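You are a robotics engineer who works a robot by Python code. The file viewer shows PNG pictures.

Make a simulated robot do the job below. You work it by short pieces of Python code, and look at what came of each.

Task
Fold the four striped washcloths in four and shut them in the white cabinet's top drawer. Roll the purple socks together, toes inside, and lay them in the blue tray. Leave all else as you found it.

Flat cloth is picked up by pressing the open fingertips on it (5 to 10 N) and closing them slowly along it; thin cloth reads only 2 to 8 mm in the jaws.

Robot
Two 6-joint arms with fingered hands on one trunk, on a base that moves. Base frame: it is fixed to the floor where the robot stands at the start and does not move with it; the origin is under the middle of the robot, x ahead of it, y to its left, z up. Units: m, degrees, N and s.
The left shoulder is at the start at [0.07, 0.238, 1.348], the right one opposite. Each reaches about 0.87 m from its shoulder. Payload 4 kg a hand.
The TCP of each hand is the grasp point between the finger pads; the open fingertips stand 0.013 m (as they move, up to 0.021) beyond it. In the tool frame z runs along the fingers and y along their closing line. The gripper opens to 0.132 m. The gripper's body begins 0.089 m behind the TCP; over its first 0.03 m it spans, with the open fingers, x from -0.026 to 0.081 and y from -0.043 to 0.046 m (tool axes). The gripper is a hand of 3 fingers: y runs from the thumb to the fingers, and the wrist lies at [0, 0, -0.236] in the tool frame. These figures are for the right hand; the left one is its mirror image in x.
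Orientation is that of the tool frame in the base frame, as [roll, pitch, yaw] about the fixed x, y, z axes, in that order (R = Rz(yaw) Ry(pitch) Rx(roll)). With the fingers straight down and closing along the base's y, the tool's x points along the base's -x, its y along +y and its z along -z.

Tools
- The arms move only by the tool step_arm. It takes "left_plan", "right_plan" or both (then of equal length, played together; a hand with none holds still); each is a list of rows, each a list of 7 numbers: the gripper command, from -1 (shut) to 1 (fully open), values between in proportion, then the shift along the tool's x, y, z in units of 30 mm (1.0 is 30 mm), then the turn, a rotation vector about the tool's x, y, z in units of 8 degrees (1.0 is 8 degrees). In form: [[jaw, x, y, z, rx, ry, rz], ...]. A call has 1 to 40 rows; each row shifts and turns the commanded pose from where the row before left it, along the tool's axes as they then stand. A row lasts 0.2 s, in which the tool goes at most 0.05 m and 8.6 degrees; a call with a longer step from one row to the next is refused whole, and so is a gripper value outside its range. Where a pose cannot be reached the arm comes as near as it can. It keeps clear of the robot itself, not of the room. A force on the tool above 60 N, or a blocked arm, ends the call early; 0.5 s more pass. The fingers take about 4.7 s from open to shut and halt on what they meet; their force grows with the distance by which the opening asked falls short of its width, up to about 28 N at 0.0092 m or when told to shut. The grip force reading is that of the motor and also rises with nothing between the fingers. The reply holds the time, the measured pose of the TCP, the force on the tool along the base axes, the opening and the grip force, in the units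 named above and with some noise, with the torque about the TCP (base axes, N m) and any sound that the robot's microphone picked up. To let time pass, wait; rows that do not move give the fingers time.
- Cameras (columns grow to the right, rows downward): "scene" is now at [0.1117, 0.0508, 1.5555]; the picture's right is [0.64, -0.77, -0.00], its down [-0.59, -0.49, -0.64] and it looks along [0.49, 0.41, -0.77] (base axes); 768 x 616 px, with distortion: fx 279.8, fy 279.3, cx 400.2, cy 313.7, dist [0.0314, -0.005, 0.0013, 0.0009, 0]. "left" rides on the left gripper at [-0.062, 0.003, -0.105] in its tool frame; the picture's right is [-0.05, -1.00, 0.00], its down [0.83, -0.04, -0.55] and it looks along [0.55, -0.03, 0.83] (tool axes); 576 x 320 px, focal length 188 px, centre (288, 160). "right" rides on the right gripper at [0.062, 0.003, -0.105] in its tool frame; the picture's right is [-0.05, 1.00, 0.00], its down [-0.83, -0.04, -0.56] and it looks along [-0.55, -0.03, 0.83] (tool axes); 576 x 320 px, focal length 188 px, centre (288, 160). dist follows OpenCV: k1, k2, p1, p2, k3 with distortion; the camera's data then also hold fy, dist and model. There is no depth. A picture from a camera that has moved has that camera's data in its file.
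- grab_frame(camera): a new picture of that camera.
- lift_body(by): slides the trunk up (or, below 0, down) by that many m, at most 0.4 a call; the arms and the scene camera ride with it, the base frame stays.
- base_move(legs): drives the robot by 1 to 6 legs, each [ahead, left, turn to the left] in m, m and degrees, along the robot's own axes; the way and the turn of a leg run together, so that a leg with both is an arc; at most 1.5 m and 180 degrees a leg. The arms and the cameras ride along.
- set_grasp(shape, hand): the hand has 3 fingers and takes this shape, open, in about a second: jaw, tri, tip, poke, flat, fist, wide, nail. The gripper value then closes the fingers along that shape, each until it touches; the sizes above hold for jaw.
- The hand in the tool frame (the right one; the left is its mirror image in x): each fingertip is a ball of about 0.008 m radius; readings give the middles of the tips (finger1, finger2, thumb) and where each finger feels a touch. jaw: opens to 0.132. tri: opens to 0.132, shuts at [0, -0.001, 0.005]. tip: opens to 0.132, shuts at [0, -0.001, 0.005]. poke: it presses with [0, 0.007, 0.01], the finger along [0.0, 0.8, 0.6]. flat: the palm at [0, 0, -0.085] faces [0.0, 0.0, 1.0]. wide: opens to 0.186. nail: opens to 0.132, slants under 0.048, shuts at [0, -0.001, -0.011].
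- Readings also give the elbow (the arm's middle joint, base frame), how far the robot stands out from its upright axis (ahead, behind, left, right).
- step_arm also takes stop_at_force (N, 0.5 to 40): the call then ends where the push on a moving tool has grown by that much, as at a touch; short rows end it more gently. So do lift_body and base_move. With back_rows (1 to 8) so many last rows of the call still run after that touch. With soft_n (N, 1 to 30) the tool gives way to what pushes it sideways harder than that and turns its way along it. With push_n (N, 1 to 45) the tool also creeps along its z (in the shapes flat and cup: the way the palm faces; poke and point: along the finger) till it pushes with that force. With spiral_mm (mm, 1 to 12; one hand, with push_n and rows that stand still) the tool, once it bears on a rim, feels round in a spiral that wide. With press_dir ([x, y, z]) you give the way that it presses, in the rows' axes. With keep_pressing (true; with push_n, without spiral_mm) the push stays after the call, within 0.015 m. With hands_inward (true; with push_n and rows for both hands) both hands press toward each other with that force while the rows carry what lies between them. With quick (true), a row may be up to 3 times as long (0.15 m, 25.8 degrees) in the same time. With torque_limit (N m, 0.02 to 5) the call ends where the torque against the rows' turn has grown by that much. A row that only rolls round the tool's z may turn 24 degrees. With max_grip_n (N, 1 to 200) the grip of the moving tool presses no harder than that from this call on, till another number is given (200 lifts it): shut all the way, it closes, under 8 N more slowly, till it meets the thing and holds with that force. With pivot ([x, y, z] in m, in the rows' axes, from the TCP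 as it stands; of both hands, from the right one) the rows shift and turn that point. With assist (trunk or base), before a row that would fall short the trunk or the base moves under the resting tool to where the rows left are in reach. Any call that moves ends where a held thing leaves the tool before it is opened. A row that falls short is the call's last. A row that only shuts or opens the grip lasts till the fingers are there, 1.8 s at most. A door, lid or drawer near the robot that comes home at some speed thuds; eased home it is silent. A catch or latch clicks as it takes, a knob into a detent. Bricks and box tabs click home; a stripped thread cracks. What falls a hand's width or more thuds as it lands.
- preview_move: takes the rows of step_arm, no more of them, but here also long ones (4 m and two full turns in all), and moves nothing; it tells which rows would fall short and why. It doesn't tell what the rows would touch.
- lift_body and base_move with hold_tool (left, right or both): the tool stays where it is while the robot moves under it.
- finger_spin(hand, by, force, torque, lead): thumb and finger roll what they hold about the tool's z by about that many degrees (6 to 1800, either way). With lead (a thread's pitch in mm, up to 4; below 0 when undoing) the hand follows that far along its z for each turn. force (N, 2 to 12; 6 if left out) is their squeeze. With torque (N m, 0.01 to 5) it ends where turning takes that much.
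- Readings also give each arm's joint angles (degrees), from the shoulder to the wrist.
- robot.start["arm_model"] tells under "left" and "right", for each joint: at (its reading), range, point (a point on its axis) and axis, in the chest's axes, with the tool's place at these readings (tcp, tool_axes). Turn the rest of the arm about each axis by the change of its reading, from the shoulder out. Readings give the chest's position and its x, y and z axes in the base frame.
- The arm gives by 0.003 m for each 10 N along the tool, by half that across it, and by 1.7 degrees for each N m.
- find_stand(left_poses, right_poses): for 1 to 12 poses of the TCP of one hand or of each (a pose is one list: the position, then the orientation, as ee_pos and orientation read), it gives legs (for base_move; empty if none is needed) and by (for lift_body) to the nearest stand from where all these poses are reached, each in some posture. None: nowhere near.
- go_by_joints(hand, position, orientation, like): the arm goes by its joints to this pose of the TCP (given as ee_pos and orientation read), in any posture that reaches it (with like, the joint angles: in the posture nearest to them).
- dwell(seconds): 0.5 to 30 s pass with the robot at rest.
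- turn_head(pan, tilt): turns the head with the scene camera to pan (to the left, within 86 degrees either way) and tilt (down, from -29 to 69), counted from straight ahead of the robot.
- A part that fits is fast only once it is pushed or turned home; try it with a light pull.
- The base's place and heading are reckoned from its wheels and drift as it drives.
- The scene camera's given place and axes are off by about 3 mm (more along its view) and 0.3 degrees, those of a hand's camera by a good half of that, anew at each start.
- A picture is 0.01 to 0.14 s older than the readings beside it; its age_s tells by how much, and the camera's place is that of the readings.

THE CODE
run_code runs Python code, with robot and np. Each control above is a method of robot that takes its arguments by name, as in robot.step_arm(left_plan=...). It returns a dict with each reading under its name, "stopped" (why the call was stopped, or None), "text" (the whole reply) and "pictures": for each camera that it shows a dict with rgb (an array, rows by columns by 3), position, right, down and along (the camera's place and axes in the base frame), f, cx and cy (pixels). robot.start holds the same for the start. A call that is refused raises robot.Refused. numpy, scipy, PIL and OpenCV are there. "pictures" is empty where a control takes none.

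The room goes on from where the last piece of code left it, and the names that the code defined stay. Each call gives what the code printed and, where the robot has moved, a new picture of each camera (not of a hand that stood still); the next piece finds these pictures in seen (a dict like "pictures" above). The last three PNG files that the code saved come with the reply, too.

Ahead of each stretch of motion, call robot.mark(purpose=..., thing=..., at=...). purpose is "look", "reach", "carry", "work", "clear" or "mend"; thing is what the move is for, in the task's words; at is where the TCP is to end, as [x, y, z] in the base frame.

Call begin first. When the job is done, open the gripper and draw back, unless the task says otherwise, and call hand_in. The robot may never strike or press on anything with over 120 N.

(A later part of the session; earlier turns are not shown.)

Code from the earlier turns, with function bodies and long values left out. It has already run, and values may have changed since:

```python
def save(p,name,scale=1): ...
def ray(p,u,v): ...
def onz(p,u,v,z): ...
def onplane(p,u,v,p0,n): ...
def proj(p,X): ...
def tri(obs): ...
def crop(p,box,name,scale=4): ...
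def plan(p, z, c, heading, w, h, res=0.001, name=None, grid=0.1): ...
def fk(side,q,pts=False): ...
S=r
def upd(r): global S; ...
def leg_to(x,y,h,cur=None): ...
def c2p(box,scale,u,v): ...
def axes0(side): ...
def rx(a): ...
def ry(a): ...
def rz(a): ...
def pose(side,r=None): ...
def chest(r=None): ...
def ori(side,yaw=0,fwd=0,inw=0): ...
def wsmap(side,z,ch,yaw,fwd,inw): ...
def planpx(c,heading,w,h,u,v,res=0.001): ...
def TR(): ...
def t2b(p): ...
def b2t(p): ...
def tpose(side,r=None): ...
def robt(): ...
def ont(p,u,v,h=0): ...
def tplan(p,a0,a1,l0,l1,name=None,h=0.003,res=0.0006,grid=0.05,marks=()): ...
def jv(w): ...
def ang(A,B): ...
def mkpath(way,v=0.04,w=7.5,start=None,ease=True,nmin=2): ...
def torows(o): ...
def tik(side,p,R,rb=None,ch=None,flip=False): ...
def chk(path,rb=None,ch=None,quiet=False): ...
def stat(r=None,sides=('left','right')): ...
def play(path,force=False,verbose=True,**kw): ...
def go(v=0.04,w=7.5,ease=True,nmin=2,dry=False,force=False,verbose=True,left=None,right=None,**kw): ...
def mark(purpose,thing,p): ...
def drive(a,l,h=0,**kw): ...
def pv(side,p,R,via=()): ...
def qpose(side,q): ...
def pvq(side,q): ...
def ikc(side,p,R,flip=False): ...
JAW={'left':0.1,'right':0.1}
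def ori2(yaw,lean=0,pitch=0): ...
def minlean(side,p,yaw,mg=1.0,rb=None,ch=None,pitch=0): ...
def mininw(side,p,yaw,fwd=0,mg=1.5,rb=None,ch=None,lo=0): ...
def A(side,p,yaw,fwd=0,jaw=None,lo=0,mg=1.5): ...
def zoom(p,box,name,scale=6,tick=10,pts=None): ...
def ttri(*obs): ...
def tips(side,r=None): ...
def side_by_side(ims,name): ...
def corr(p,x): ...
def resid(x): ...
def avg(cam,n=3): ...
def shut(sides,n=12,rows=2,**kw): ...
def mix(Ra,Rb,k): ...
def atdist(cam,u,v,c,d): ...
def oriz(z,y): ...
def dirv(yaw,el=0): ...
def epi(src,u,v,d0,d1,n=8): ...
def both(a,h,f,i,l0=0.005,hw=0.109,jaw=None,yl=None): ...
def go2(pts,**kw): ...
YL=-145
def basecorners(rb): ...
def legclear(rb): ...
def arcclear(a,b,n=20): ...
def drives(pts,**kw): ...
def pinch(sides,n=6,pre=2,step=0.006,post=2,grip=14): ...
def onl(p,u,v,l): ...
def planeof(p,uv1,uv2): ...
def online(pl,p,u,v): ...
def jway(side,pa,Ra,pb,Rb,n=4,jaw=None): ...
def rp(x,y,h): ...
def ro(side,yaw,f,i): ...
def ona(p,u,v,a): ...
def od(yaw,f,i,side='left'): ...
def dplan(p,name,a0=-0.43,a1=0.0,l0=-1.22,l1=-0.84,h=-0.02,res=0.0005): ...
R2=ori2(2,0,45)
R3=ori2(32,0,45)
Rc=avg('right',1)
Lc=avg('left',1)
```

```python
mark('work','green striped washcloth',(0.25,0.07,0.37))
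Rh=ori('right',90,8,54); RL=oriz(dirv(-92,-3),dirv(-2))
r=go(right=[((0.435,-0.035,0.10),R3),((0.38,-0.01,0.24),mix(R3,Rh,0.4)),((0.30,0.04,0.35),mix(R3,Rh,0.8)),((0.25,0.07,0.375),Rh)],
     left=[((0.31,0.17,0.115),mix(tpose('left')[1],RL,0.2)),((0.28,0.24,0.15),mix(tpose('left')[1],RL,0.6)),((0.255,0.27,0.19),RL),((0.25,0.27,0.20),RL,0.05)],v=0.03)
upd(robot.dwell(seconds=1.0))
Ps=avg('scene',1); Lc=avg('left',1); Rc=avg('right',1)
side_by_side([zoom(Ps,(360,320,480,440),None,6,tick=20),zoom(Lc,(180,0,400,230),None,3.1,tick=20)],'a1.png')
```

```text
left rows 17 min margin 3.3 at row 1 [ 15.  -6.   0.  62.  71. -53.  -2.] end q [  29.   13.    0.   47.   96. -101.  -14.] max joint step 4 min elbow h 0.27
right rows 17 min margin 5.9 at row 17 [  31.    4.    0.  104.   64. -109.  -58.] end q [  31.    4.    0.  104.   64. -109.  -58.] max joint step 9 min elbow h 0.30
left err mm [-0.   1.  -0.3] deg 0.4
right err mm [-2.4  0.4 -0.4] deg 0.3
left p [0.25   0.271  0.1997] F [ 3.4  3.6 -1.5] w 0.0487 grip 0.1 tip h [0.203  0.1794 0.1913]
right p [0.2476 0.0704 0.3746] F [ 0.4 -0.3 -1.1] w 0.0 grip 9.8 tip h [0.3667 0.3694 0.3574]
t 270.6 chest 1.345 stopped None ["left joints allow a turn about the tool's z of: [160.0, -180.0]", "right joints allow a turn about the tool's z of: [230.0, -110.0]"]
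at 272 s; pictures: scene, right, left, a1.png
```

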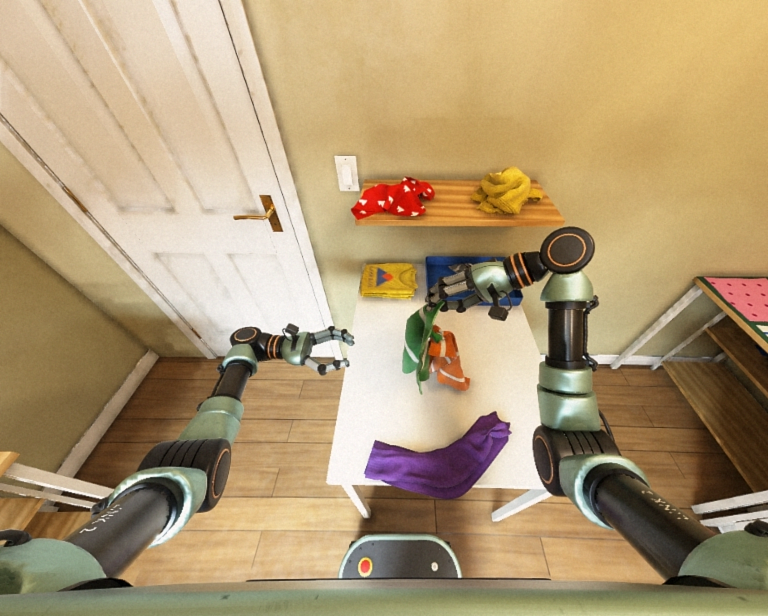

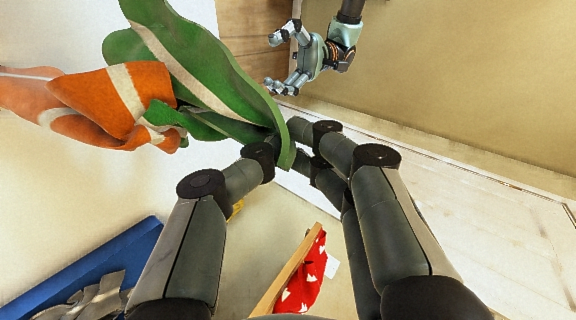

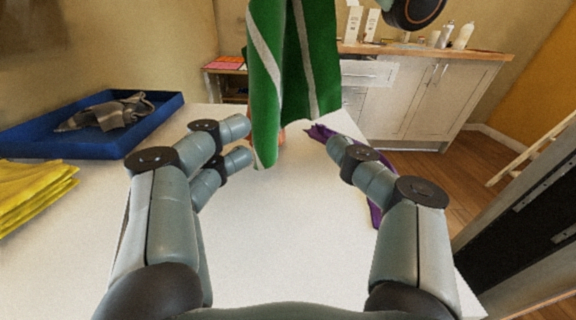

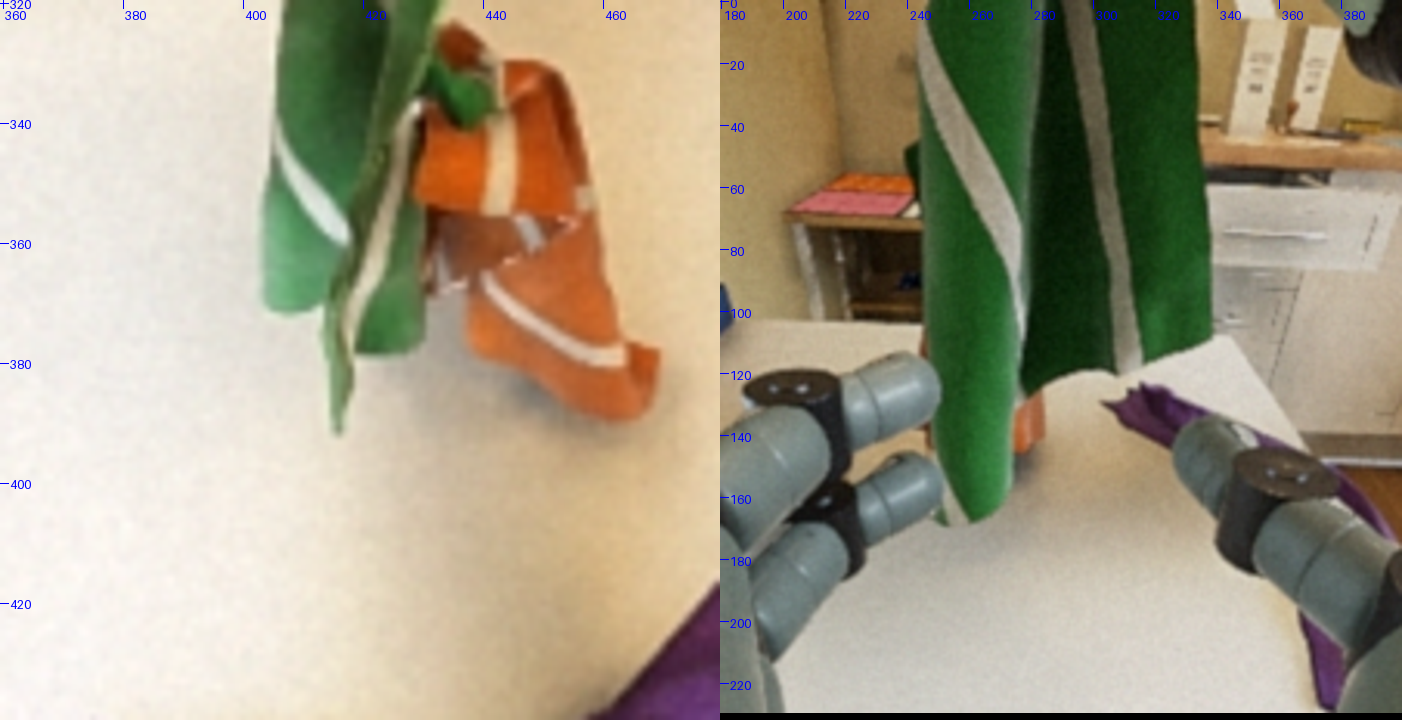

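```python
Ps=avg('scene',3); Lc=avg('left',3); Rc=avg('right',3)
zoom(Rc,(0,0,310,190),'a1.png',4.5,tick=20); zoom(Ps,(390,290,480,400),'a2.png',9,tick=10)
print(ttri((Ps,437,337),(Rc,158,113)))
print('near corner',ttri((Ps,415.5,392),(Lc,338.5,108)))
```

```text
(array([0.256 , 0.051 , 0.2509]), array([0.8, 2.4]))
near corner (array([0.165 , 0.0992, 0.1617]), array([1.1, 1.7]))
at 276 s; pictures: a1.png, a2.png
```

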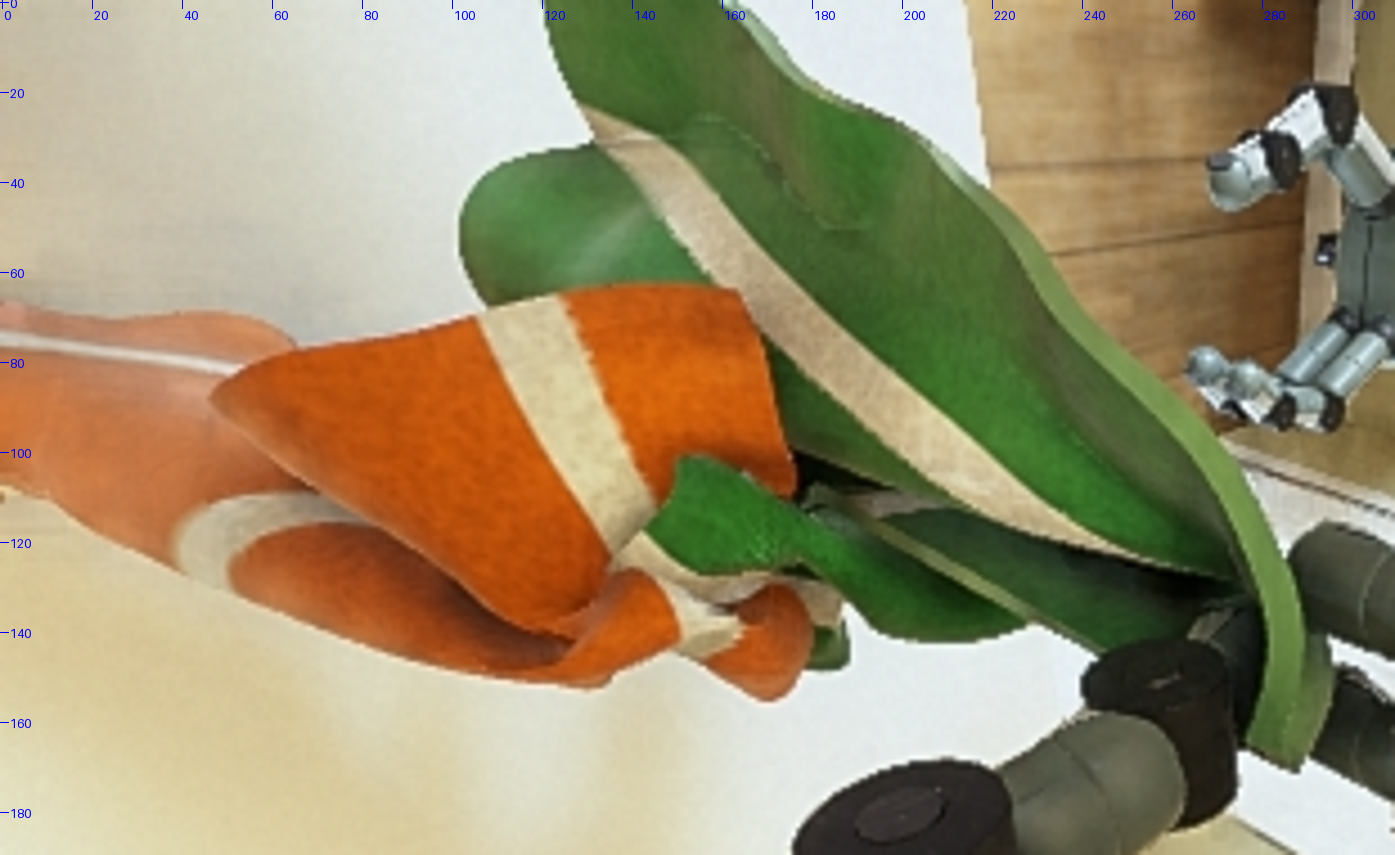

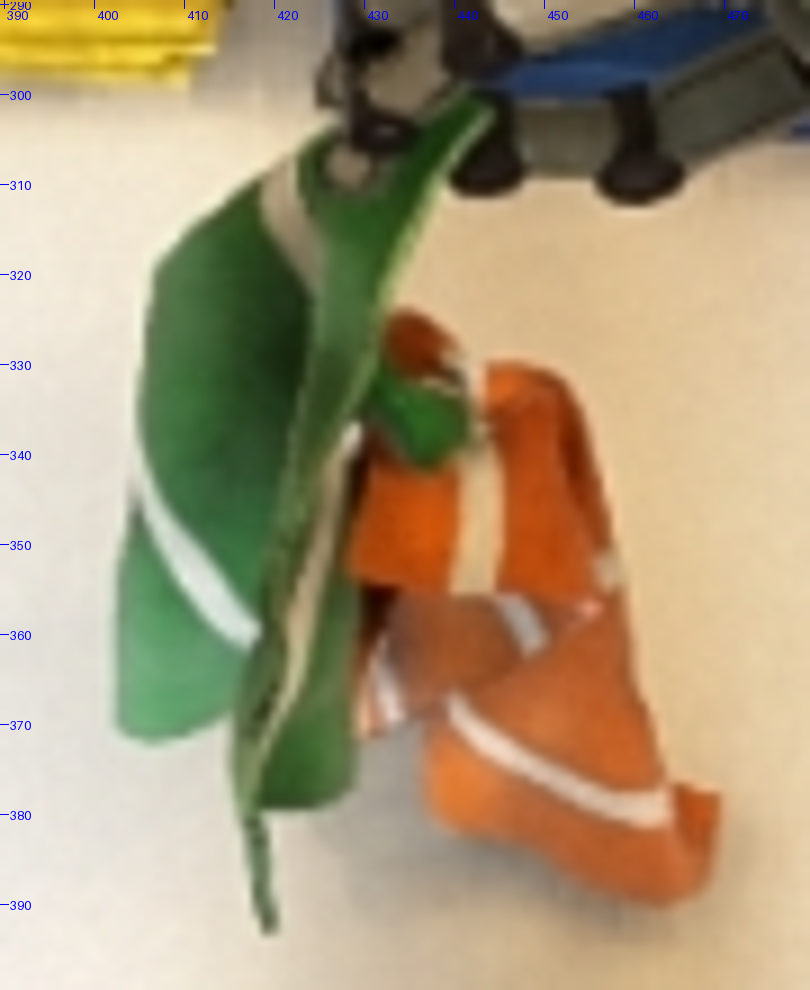

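```python
mark('reach','green striped washcloth',(0.19,0.16,0.17))
Rh=ori2(62,0,57); RL=oriz(dirv(-52,-3),dirv(38))
r=go(right=[((0.27,0.11,0.375),Rh)],left=[((0.14,0.24,0.175),RL,0.05)],v=0.015,w=4)
upd(robot.dwell(seconds=1.0))
Ps=avg('scene',1); Lc=avg('left',1); Rc=avg('right',1)
side_by_side([zoom(Ps,(340,300,460,420),None,6,tick=20),zoom(Lc,(180,0,400,230),None,3.1,tick=20)],'a1.png')
```

```text
left rows 12 min margin 15.7 at row 1 [ 26.  14.   0.  51.  98. -99. -12.] end q [-23.  12.   0. 104. 105. -50. -10.] max joint step 8 min elbow h 0.26
right rows 12 min margin 1.5 at row 12 [  23.  -10.    0.  115.   38. -101.  -39.] end q [  23.  -10.    0.  115.   38. -101.  -39.] max joint step 3 min elbow h 0.29
left err mm [-0.7 -0.2  1.2] deg 0.5
right err mm [ 0.1 -0.2  0. ] deg 0.2
left p [0.1393 0.2398 0.1762] F [ 2.2  2.1 -0.2] w 0.0487 grip 0.1 tip h [0.1793 0.1557 0.1679]
right p [0.2701 0.1098 0.375 ] F [ 0.1 -0.5 -1.2] w 0.0 grip 9.9 tip h [0.3683 0.3686 0.3578]
t 278.5 chest 1.345 stopped None ["left joints allow a turn about the tool's z of: [160.0, -180.0]", "right joints allow a turn about the tool's z of: [210.0, -130.0]"]
at 280 s; pictures: scene, right, left, a1.png
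```

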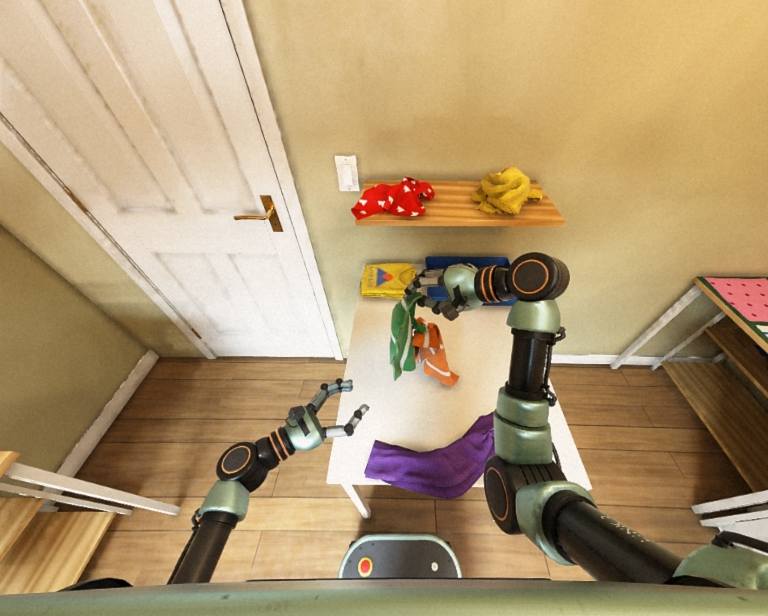

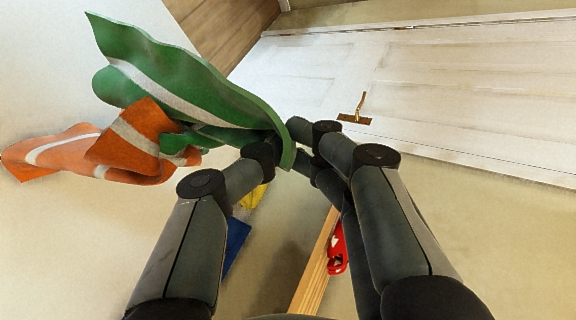

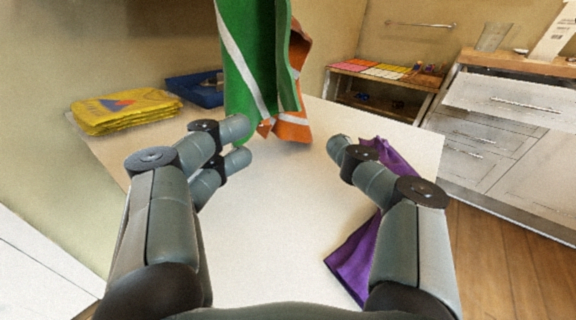

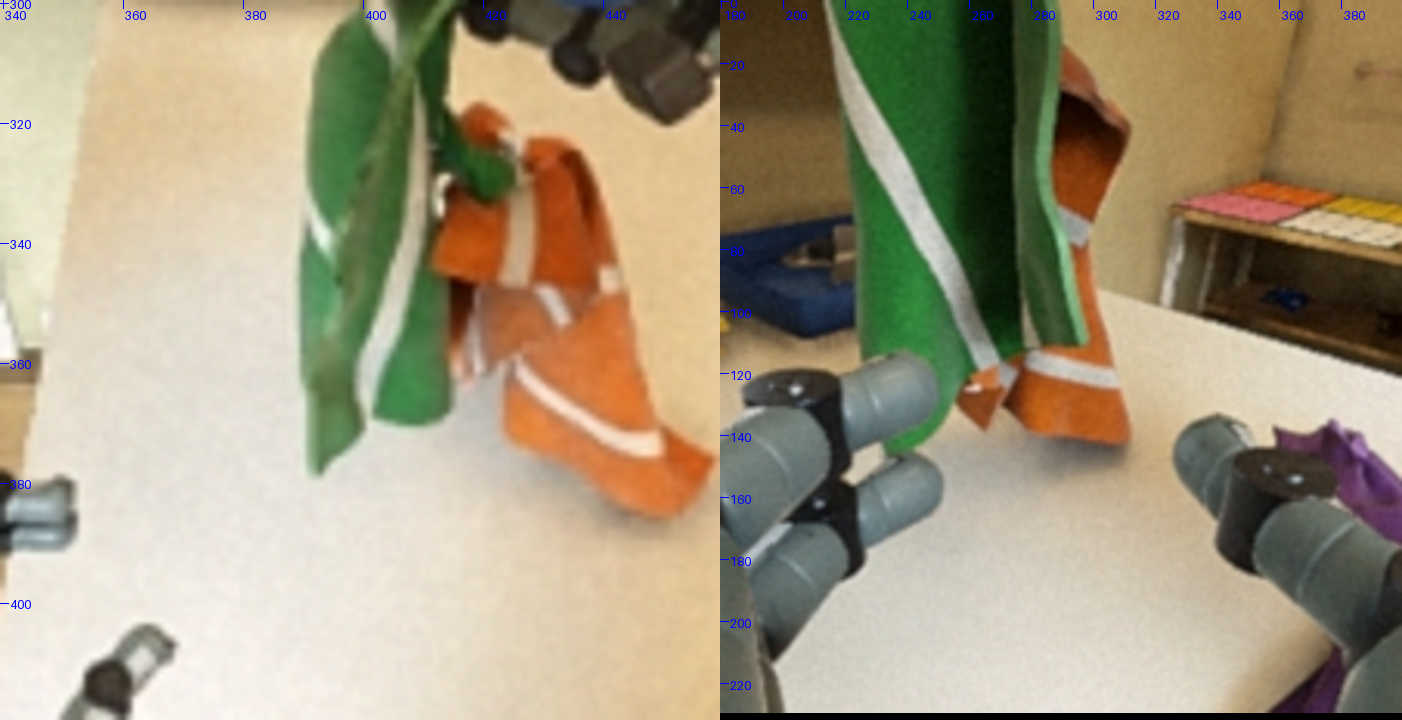

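```python
ps=avg('scene',3); pl=avg('left',3); pr=avg('right',3)
zoom(ps,(250,150,600,520),'s.png',3)
zoom(pl,(0,0,576,320),'l.png',2)
zoom(pr,(0,0,576,320),'r.png',2)
print(tpose('left'),tpose('right'),robt())
```

```text
(array([0.1395, 0.24  , 0.1761]), array([[-0.039 ,  0.789 ,  0.6131],
       [ 0.047 ,  0.6143, -0.7876],
       [-0.9981, -0.0019, -0.061 ]])) (array([0.2701, 0.11  , 0.3749]), array([[-0.8829,  0.2525,  0.3958],
       [ 0.4695,  0.4842,  0.7383],
       [-0.0052,  0.8377, -0.5461]])) [-0.278   0.1304  1.    ]
at 280 s; pictures: s.png, l.png, r.png
```

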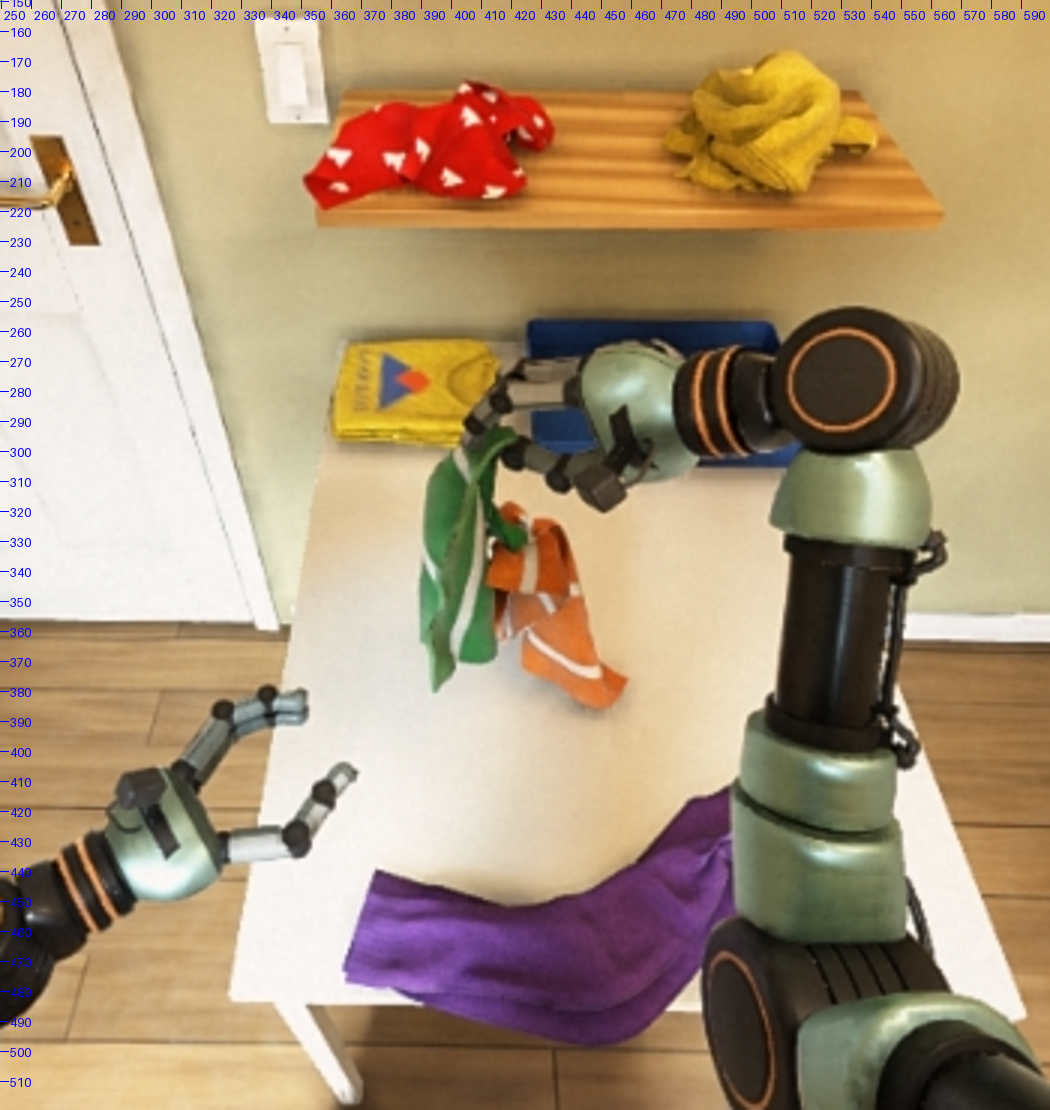

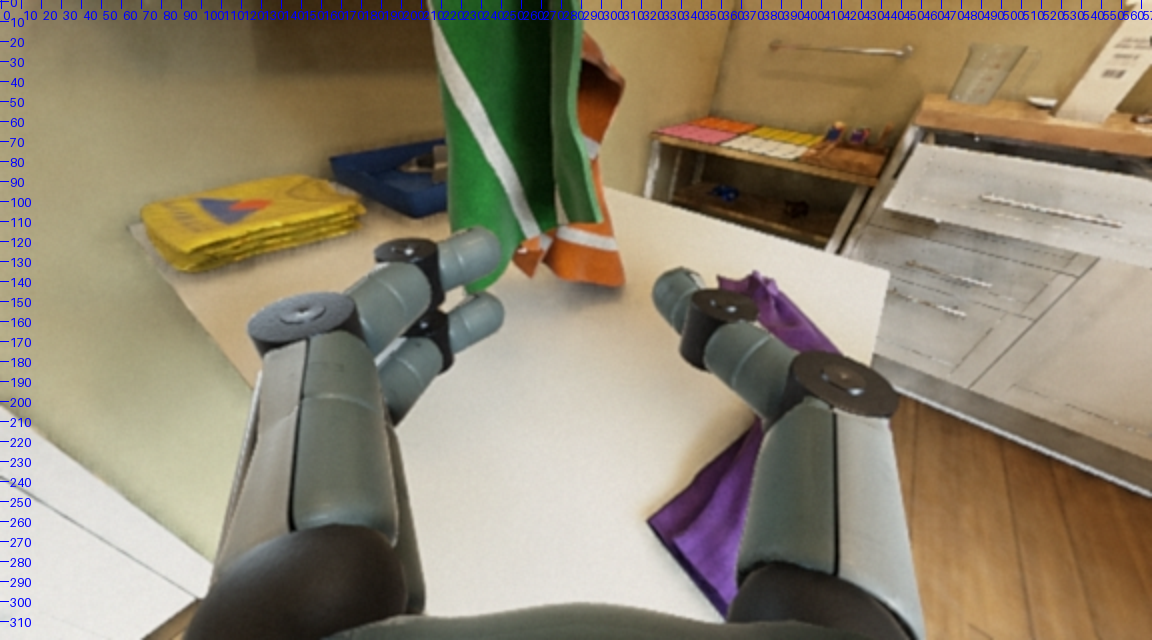

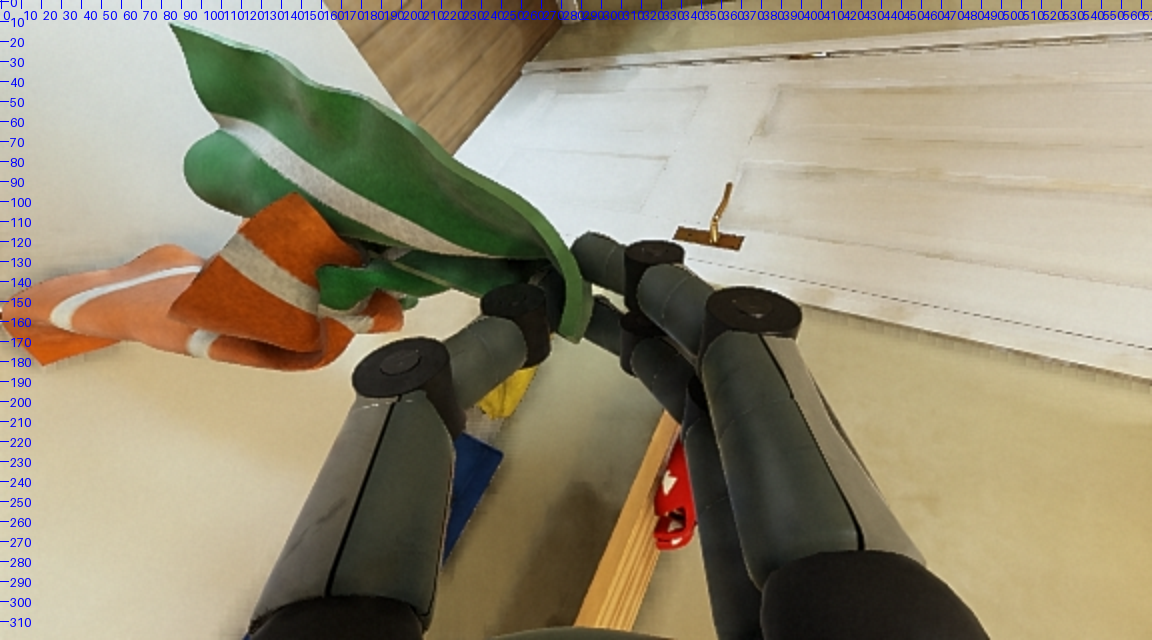

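```python
zoom(ps,(375,290,445,390),'s.png',10,5)
zoom(pl,(220,0,340,160),'l.png',6,10)
zoom(pr,(60,0,220,130),'r.png',6,10)
print(ttri((ps,394.5,380),(pl,300,110),(pr,85,11)))
print(S['text'][:1500])
print(JAW)
```

```text
(array([0.1913, 0.1504, 0.1607]), array([0.4, 0.6, 2.8]))
time_s: 279.6
left_ee_pos: [-0.8107, 0.7851, 0.9541]
left_orientation: [-178.2, 86.5, -135.0]
left_contact_force: [-2.1, 1.8, -0.2]
left_mean force: [-2.2, 1.86, -0.06]
left_torque: [0.0, -0.04, -0.43]
left_width: 0.0487
left_finger_force: 0.0
left_shape: jaw
left_fingertips: [[-0.0115, 0.0325, 0.0055], [0.0122, 0.0332, 0.0047], [0.0001, -0.034, 0.004]]
left_joint angles: [-24.0, 11.3, 0.0, 105.5, 103.3, -50.0, -8.6]
left_elbow: [-0.959, 0.316, 1.047]
right_ee_pos: [-0.6933, 0.9271, 1.1529]
right_orientation: [123.1, 0.3, -112.7]
right_contact_force: [0.5, 0.1, -1.2]
right_mean force: [0.47, 0.11, -1.22]
right_torque: [0.03, 0.1, 0.02]
right_width: 0.0
right_finger_force: 10.5
right_shape: tip
right_fingertips: [[0.0114, 0.006, 0.0067], [-0.012, 0.0063, 0.0068], [0.0003, -0.0066, 0.0067]]
right_joint angles: [22.7, -9.2, 0.0, 116.4, 38.9, -101.2, -38.7]
right_elbow: [-0.503, 0.618, 1.066]
trunk travel left (down, up): [-0.791, 0.149]
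robot x, y, heading: [-0.663, 0.3795, 96.3]
stands out: [0.57, 0.27, 0.36, 0.3]
chest position: [-0.6648, 0.3813, 1.3455]
chest axes: [[-0.11, 0.9939, -0.0017], [-0.9939, -0.11, -0.0004], [-0.0006, 0.0016, 1.0]]
head pan, tilt: [0.1, 48.1]
{'left': np.float64(0.05), 'right': np.float64(0.0)}
at 280 s; pictures: s.png, l.png, r.png
```

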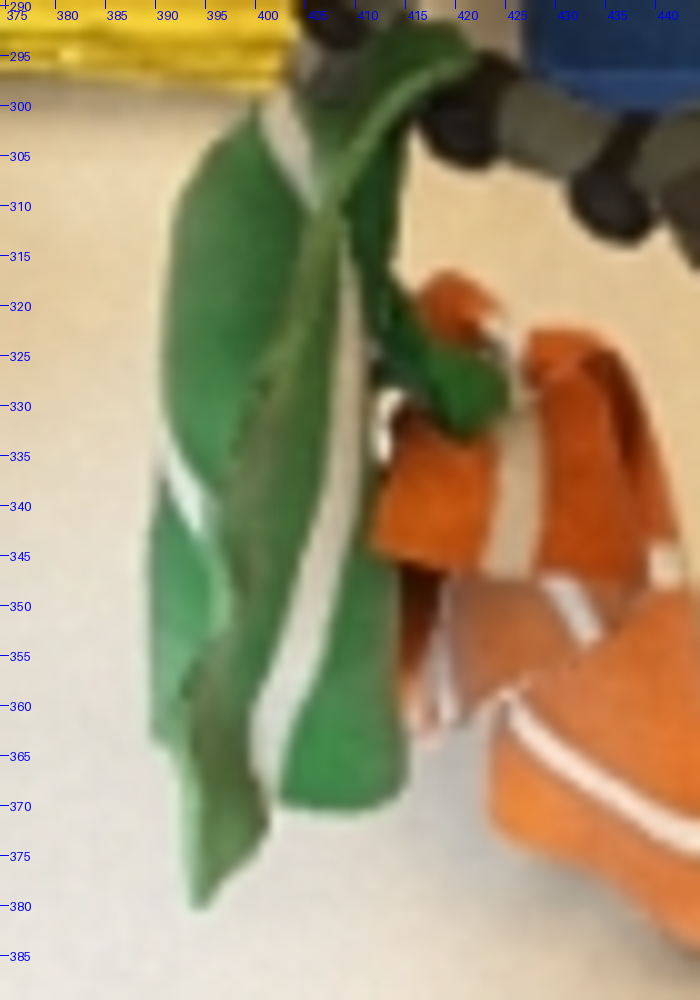

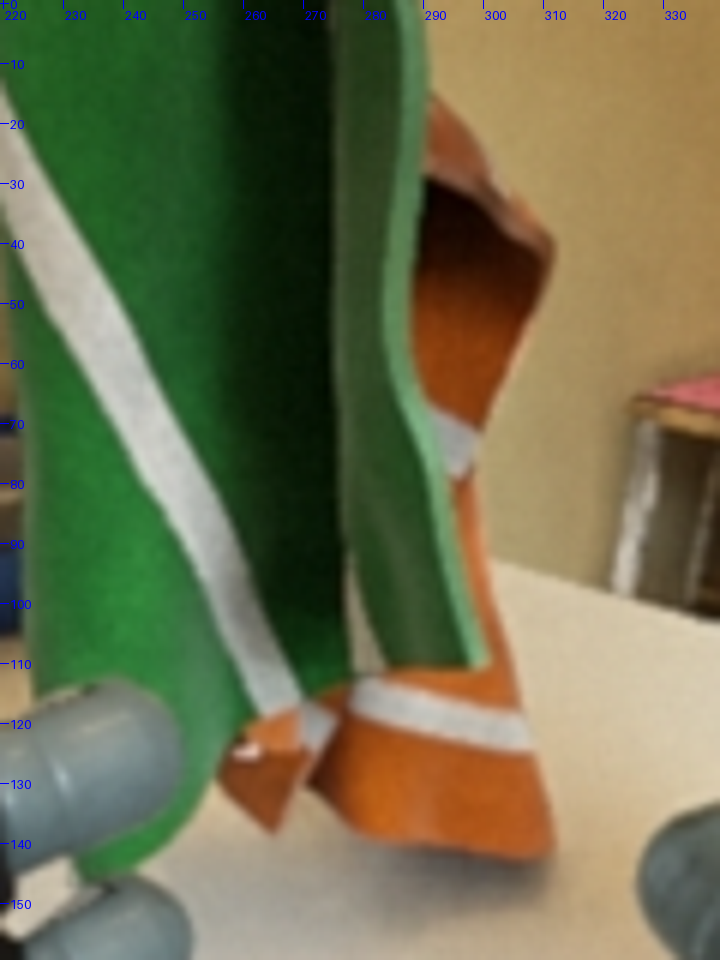

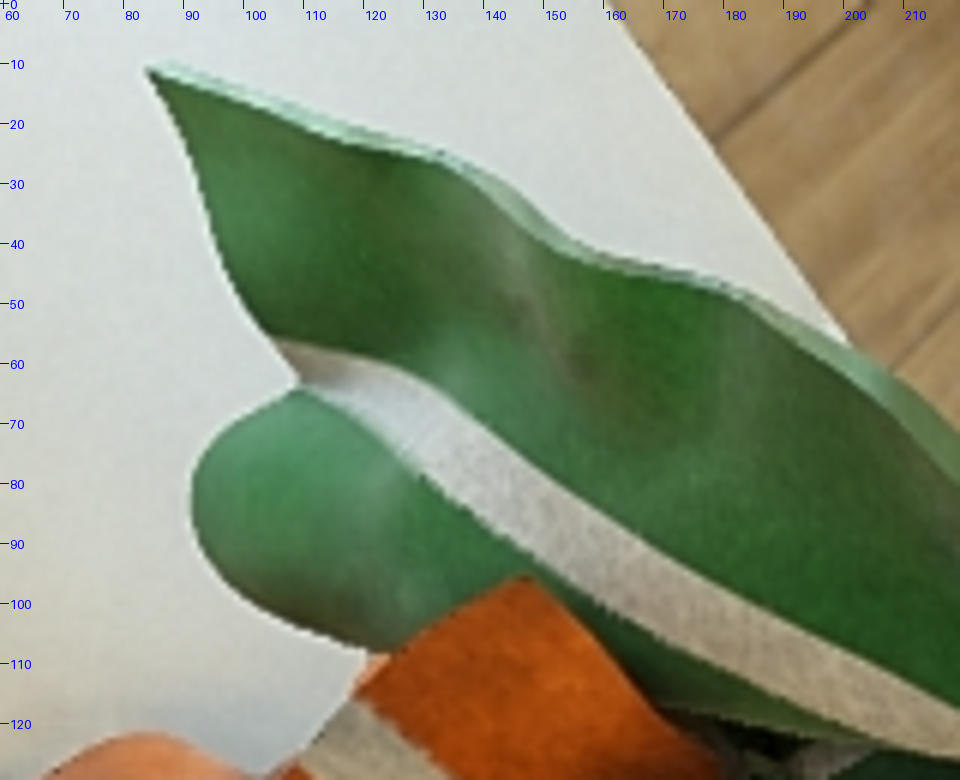

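```python
C=ttri((ps,394.5,380),(pl,300,110),(pr,85,11))[0]
B=ttri((ps,401.3,372.5),(pl,283.5,111),(pr,104,56)); print('stripe end',B)
E=ttri((pl,289,66),(pr,133,26)); print('edge',E)
E2=ttri((pl,286,50),(pr,150,38)); print('edge',E2)
print(C, B[0]-C, E[0]-C)
RL=tpose('left')[1]
print((B[0]-C)@RL,(E[0]-C)@RL,(E2[0]-C)@RL, (C-tpose('left')[0])@RL)
```

```text
stripe end (array([0.2246, 0.1349, 0.1436]), array([0.5, 2.3, 2.3]))
edge (array([0.2084, 0.156 , 0.2046]), array([1.4, 2.2]))
edge (array([0.2173, 0.1536, 0.2184]), array([3.5, 4.9]))
[0.1913 0.1504 0.1607] [ 0.0333 -0.0155 -0.0171] [0.0171 0.0056 0.0438]
[0.0151 0.0168 0.0336] [-0.0442  0.0169  0.0033] [-0.0585  0.0223  0.0098] [ 0.0091 -0.0141  0.1033]
at 280 s; pictures: none, as the robot has not moved
```

```python
print('O1',ttri((ps,411.7,344),(pr,147,95.5)))
print('Olow-left',ttri((ps,417,363.5),(pl,265,138)))
for uv in [(458,376),(447,386),(424,372)]:
    print(uv, ttri((ps,*uv),(pl,311,142)), ttri((ps,*uv),(pl,280,139)))
print('tip',ttri((ps,458,376),(pr,20,182)))
print('knot',ttri((ps,421,329),(pr,163,143)))
zoom(ps,(400,305,470,395),'s.png',10,5)
zoom(pr,(0,80,220,200),'r.png',5,10)
print(ori('left',0,0,0),ori('right',0,0,0),ori2(0,0,0))
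print(both(0.2,0.2,10,30,yl=-90))
print(YL)
```

```text
O1 (array([0.2432, 0.1103, 0.2393]), array([0.4, 1.2]))
Olow-left (array([0.309 , 0.0881, 0.0497]), array([0., 0.]))
(458, 376) (array([ 0.2854, -0.0418, -0.0003]), array([3.6, 4.2])) (array([ 0.3474, -0.0426, -0.04  ]), array([8.1, 9.1]))
(447, 386) (array([0.2513, 0.0007, 0.0244]), array([0.4, 0.5])) (array([ 0.2978,  0.0071, -0.0013]), array([11.2, 13.9]))
(424, 372) (array([0.2367, 0.0691, 0.0803]), array([ 8.4, 12.6])) (array([0.284 , 0.0686, 0.0477]), array([0.8, 1.1]))
tip (array([ 0.2884, -0.0393,  0.0169]), array([0.6, 1.6]))
knot (array([0.2753, 0.086 , 0.2533]), array([1.6, 4.8]))
[[ 0.  1.  0.]
 [ 1.  0.  0.]
 [ 0.  0. -1.]] [[ 0.  1.  0.]
 [ 1.  0.  0.]
 [ 0.  0. -1.]] [[ 0.  1.  0.]
 [ 1.  0.  0.]
 [ 0.  0. -1.]]
(((0.2, 0.114, 0.2), array([[ 0.9848, -0.0868,  0.1504],
       [ 0.    , -0.866 , -0.5   ],
       [ 0.1736,  0.4924, -0.8529]]), None), ((0.2, -0.104, 0.2), array([[-0.0868,  0.9848,  0.1504],
       [ 0.866 ,  0.    ,  0.5   ],
       [ 0.4924,  0.1736, -0.8529]]), None))
-145
at 280 s; pictures: s.png, r.png
```

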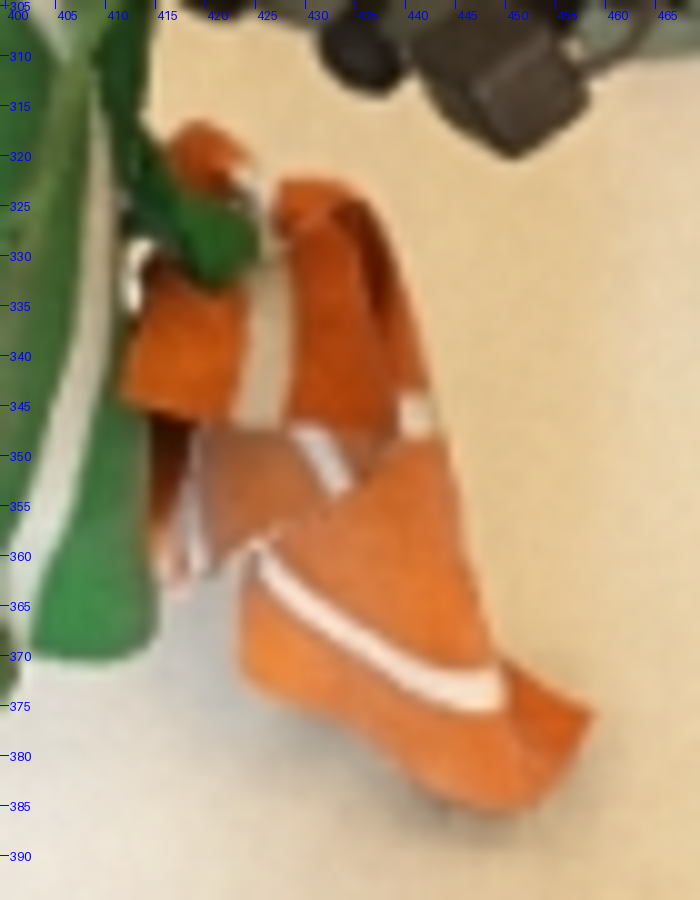

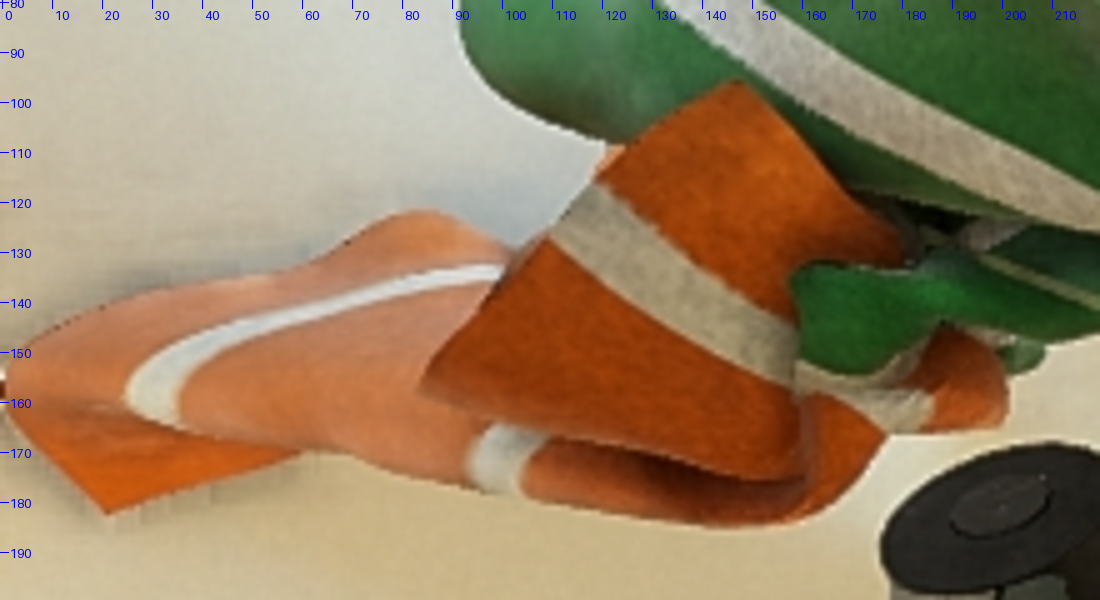

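```python
pR,RR=tpose('right')
print(ttri((ps,390,363),(pl,232,145)))
for h in (0.44,0.46,0.48):
    print(h,tik('right',(0.27,0.11,h),ori2(62,0,57))[:2], tik('right',(0.27,0.11,h),ori2(62,0,67))[:2])
for yaw in (-50,-55,-60,-70):
    print(yaw,tik('left',(0.305,0.09,0.15),oriz(dirv(yaw,0),dirv(yaw+90)))[:2])
```

```text
(array([0.2973, 0.1703, 0.0749]), array([1.3, 2.5]))
0.44 (array([  31.974 ,  -10.0984,    0.    ,  116.5298,   39.3108, -107.7424,  -31.5329]), np.float64(3.4246629183711477)) (array([ 25.7458,  -5.6336,   0.    , 118.5106,  48.666 , -95.3308, -32.4682]), np.float64(6.317066316103516))
0.46 (array([  35.019 ,  -10.0671,    0.    ,  116.4069,   39.8492, -109.6456,  -29.1994]), np.float64(4.262914173520464)) (array([ 28.6407,  -5.6785,   0.    , 118.815 ,  48.7705, -97.2607, -29.9083]), np.float64(6.986159614280008))
0.48 (array([  38.1654,   -9.9774,    0.    ,  116.051 ,   40.502 , -111.3989,  -26.8773]), np.float64(3.601116624935173)) (array([ 31.6658,  -5.6887,   0.    , 118.8834,  48.9746, -99.092 , -27.3945]), np.float64(7.752712767554065))
-50 (array([  7.5663, -12.5866,   0.    ,  66.3826,  91.5984, -47.7911, -21.1249]), np.float64(-3.286638658323316))
-55 (array([ 10.7401, -10.696 ,   0.    ,  62.904 ,  91.5919, -52.712 , -20.1316]), np.float64(-1.3959990776856568))
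-60 (array([ 14.3246,  -9.0501,   0.    ,  58.541 ,  91.8135, -57.7027, -19.9433]), np.float64(0.2498928077060878))
-70 (array([ 23.1694,  -6.5143,   0.    ,  46.2275,  92.3344, -67.7665, -22.0689]), np.float64(4.8007864842884365))
at 280 s; pictures: none, as the robot has not moved
```

```python
tgt=(0.262,0.125,0.472); RR=ori2(62,0,66)
print(tik('right',tgt,RR)[:2])
mark('carry','green striped washcloth',tgt)
go(right=[(tgt,RR,None)],v=0.02)
stat()
ps=avg('scene',3); pl=avg('left',3); pr=avg('right',3)
zoom(ps,(330,220,500,420),'s.png',5)
zoom(pl,(150,0,420,220),'l.png',4)
zoom(pr,(0,0,320,220),'r.png',3)
```

```text
(array([  30.0654,  -11.0025,    0.    ,  120.1455,   43.5763, -101.7849,  -29.701 ]), np.float64(2.014882095152359))
right rows 7 min margin 1.4 at row 1 [  23.  -10.    0.  116.   39. -101.  -39.] end q [  30.  -11.    0.  120.   44. -102.  -30.] max joint step 2 min elbow h 0.29
right err mm [ 0.7 -0.5  0.1] deg 0.5
right p [0.2627 0.1245 0.4721] F [ 0.4 -0.5 -1.6] w 0.0 grip 9.6 tip h [0.467  0.4671 0.4554]
t 282.2 chest 1.345 stopped None ["right joints allow a turn about the tool's z of: [200.0, -140.0]"]
left p [0.1394 0.24   0.1761] F [ 2.   2.  -0.1] w 0.0487 grip 0.1 tip h [0.1792 0.1556 0.1678]
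right p [0.2627 0.1245 0.4721] F [ 0.4 -0.5 -1.6] w 0.0 grip 9.6 tip h [0.467  0.4671 0.4554]
t 282.2 chest 1.345 stopped None ["right joints allow a turn about the tool's z of: [200.0, -140.0]"]
at 283 s; pictures: scene, right, s.png, l.png, r.png
```

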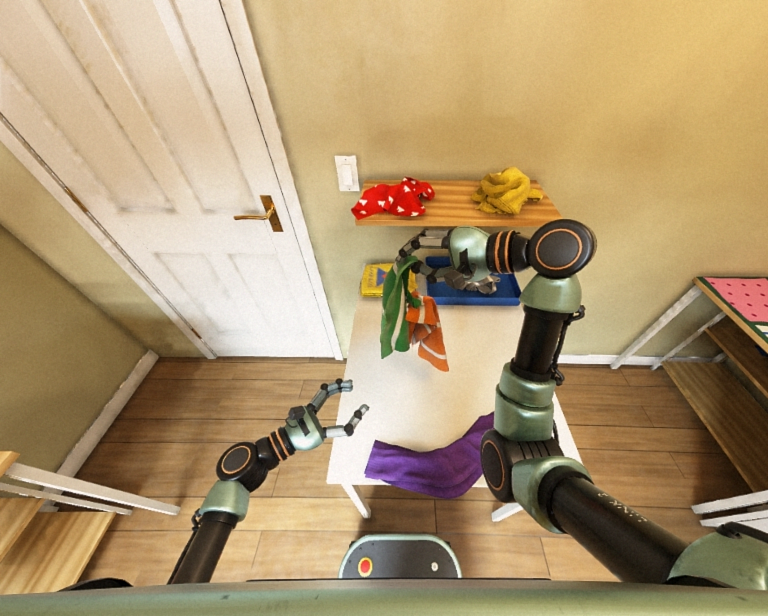

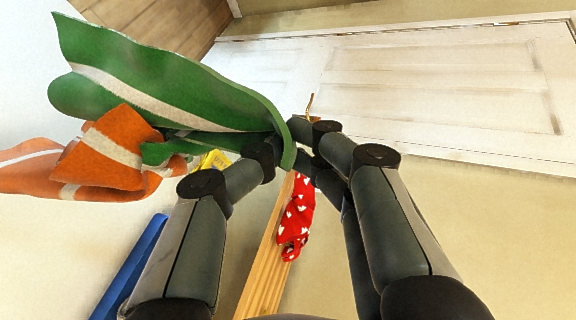

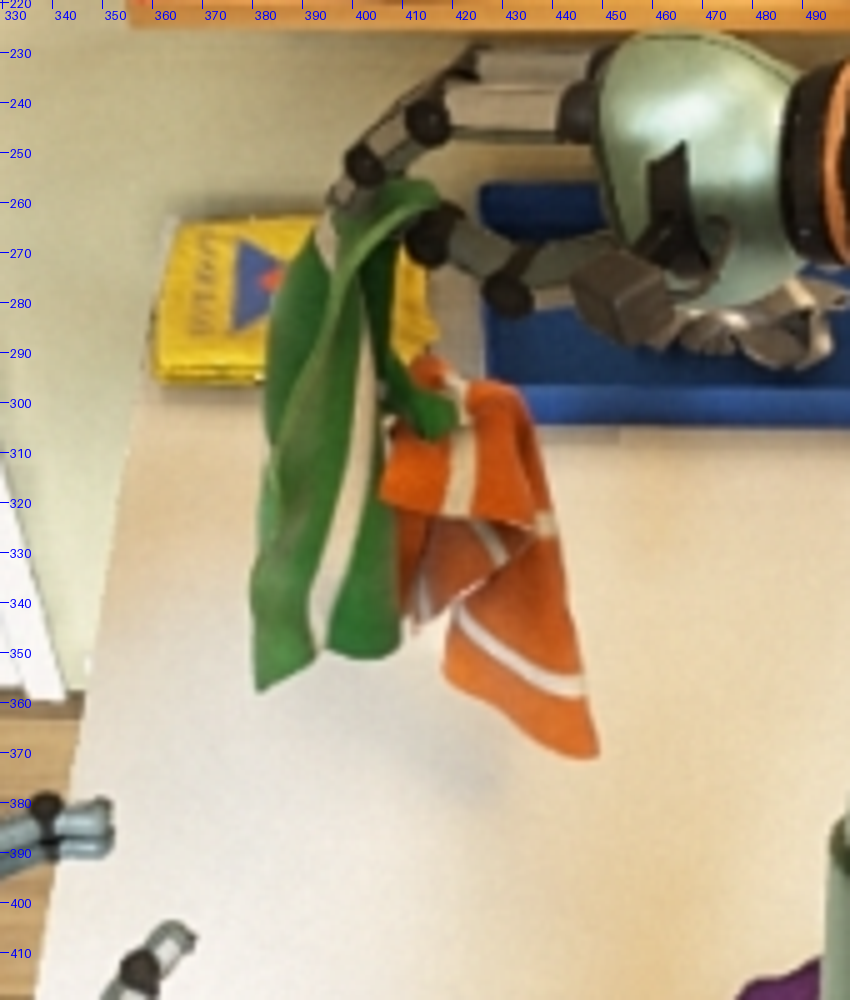

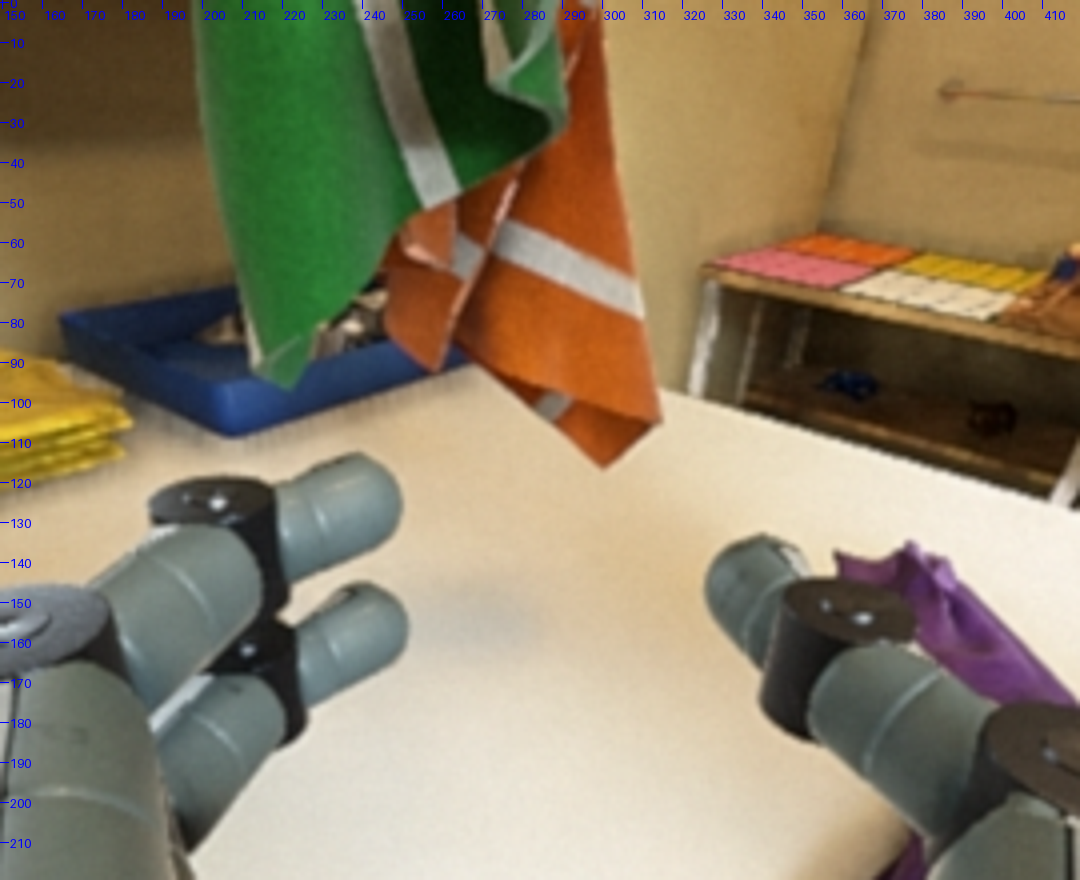

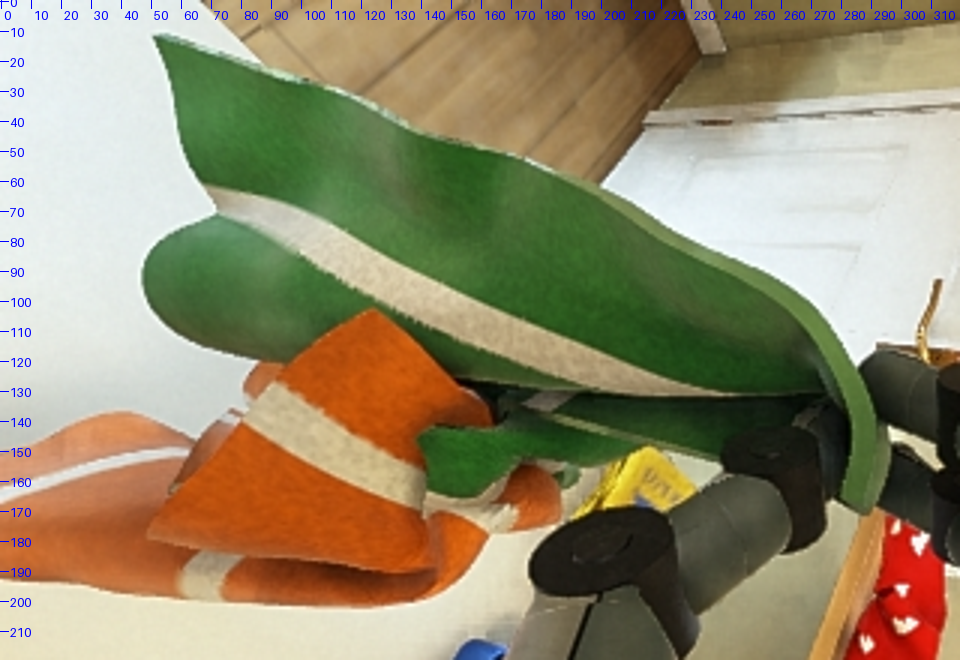

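```python
zoom(pl,(230,20,320,125),'l.png',10,5)
zoom(ps,(400,310,455,375),'s.png',16,5)
print('corner',ttri((ps,412.5,346.5),(pl,259,92)))
print('green low',ttri((ps,381,345),(pl,222,96)))
print('P2',ttri((ps,381.5,357.5),(pr,52,11)))
print('orange low fold',ttri((ps,449,370),(pl,314.5,104)))
print('orange bulge',ttri((ps,418.5,354),(pl,262,85)))
print('stripe end',ttri((ps,421,341),(pl,274,57)))
```

```text
corner (array([0.3037, 0.105 , 0.1449]), array([0., 0.]))
green low (array([0.2903, 0.1873, 0.1627]), array([1.6, 3.9]))
P2 (array([0.1891, 0.1763, 0.2623]), array([0.9, 3.3]))
orange low fold (array([0.2529, 0.0062, 0.1122]), array([0.5, 0.6]))
orange bulge (array([0.2887, 0.0962, 0.1509]), array([4.9, 8.6]))
stripe end (array([0.2874, 0.0858, 0.1949]), array([0.5, 1. ]))
at 283 s; pictures: l.png, s.png
```

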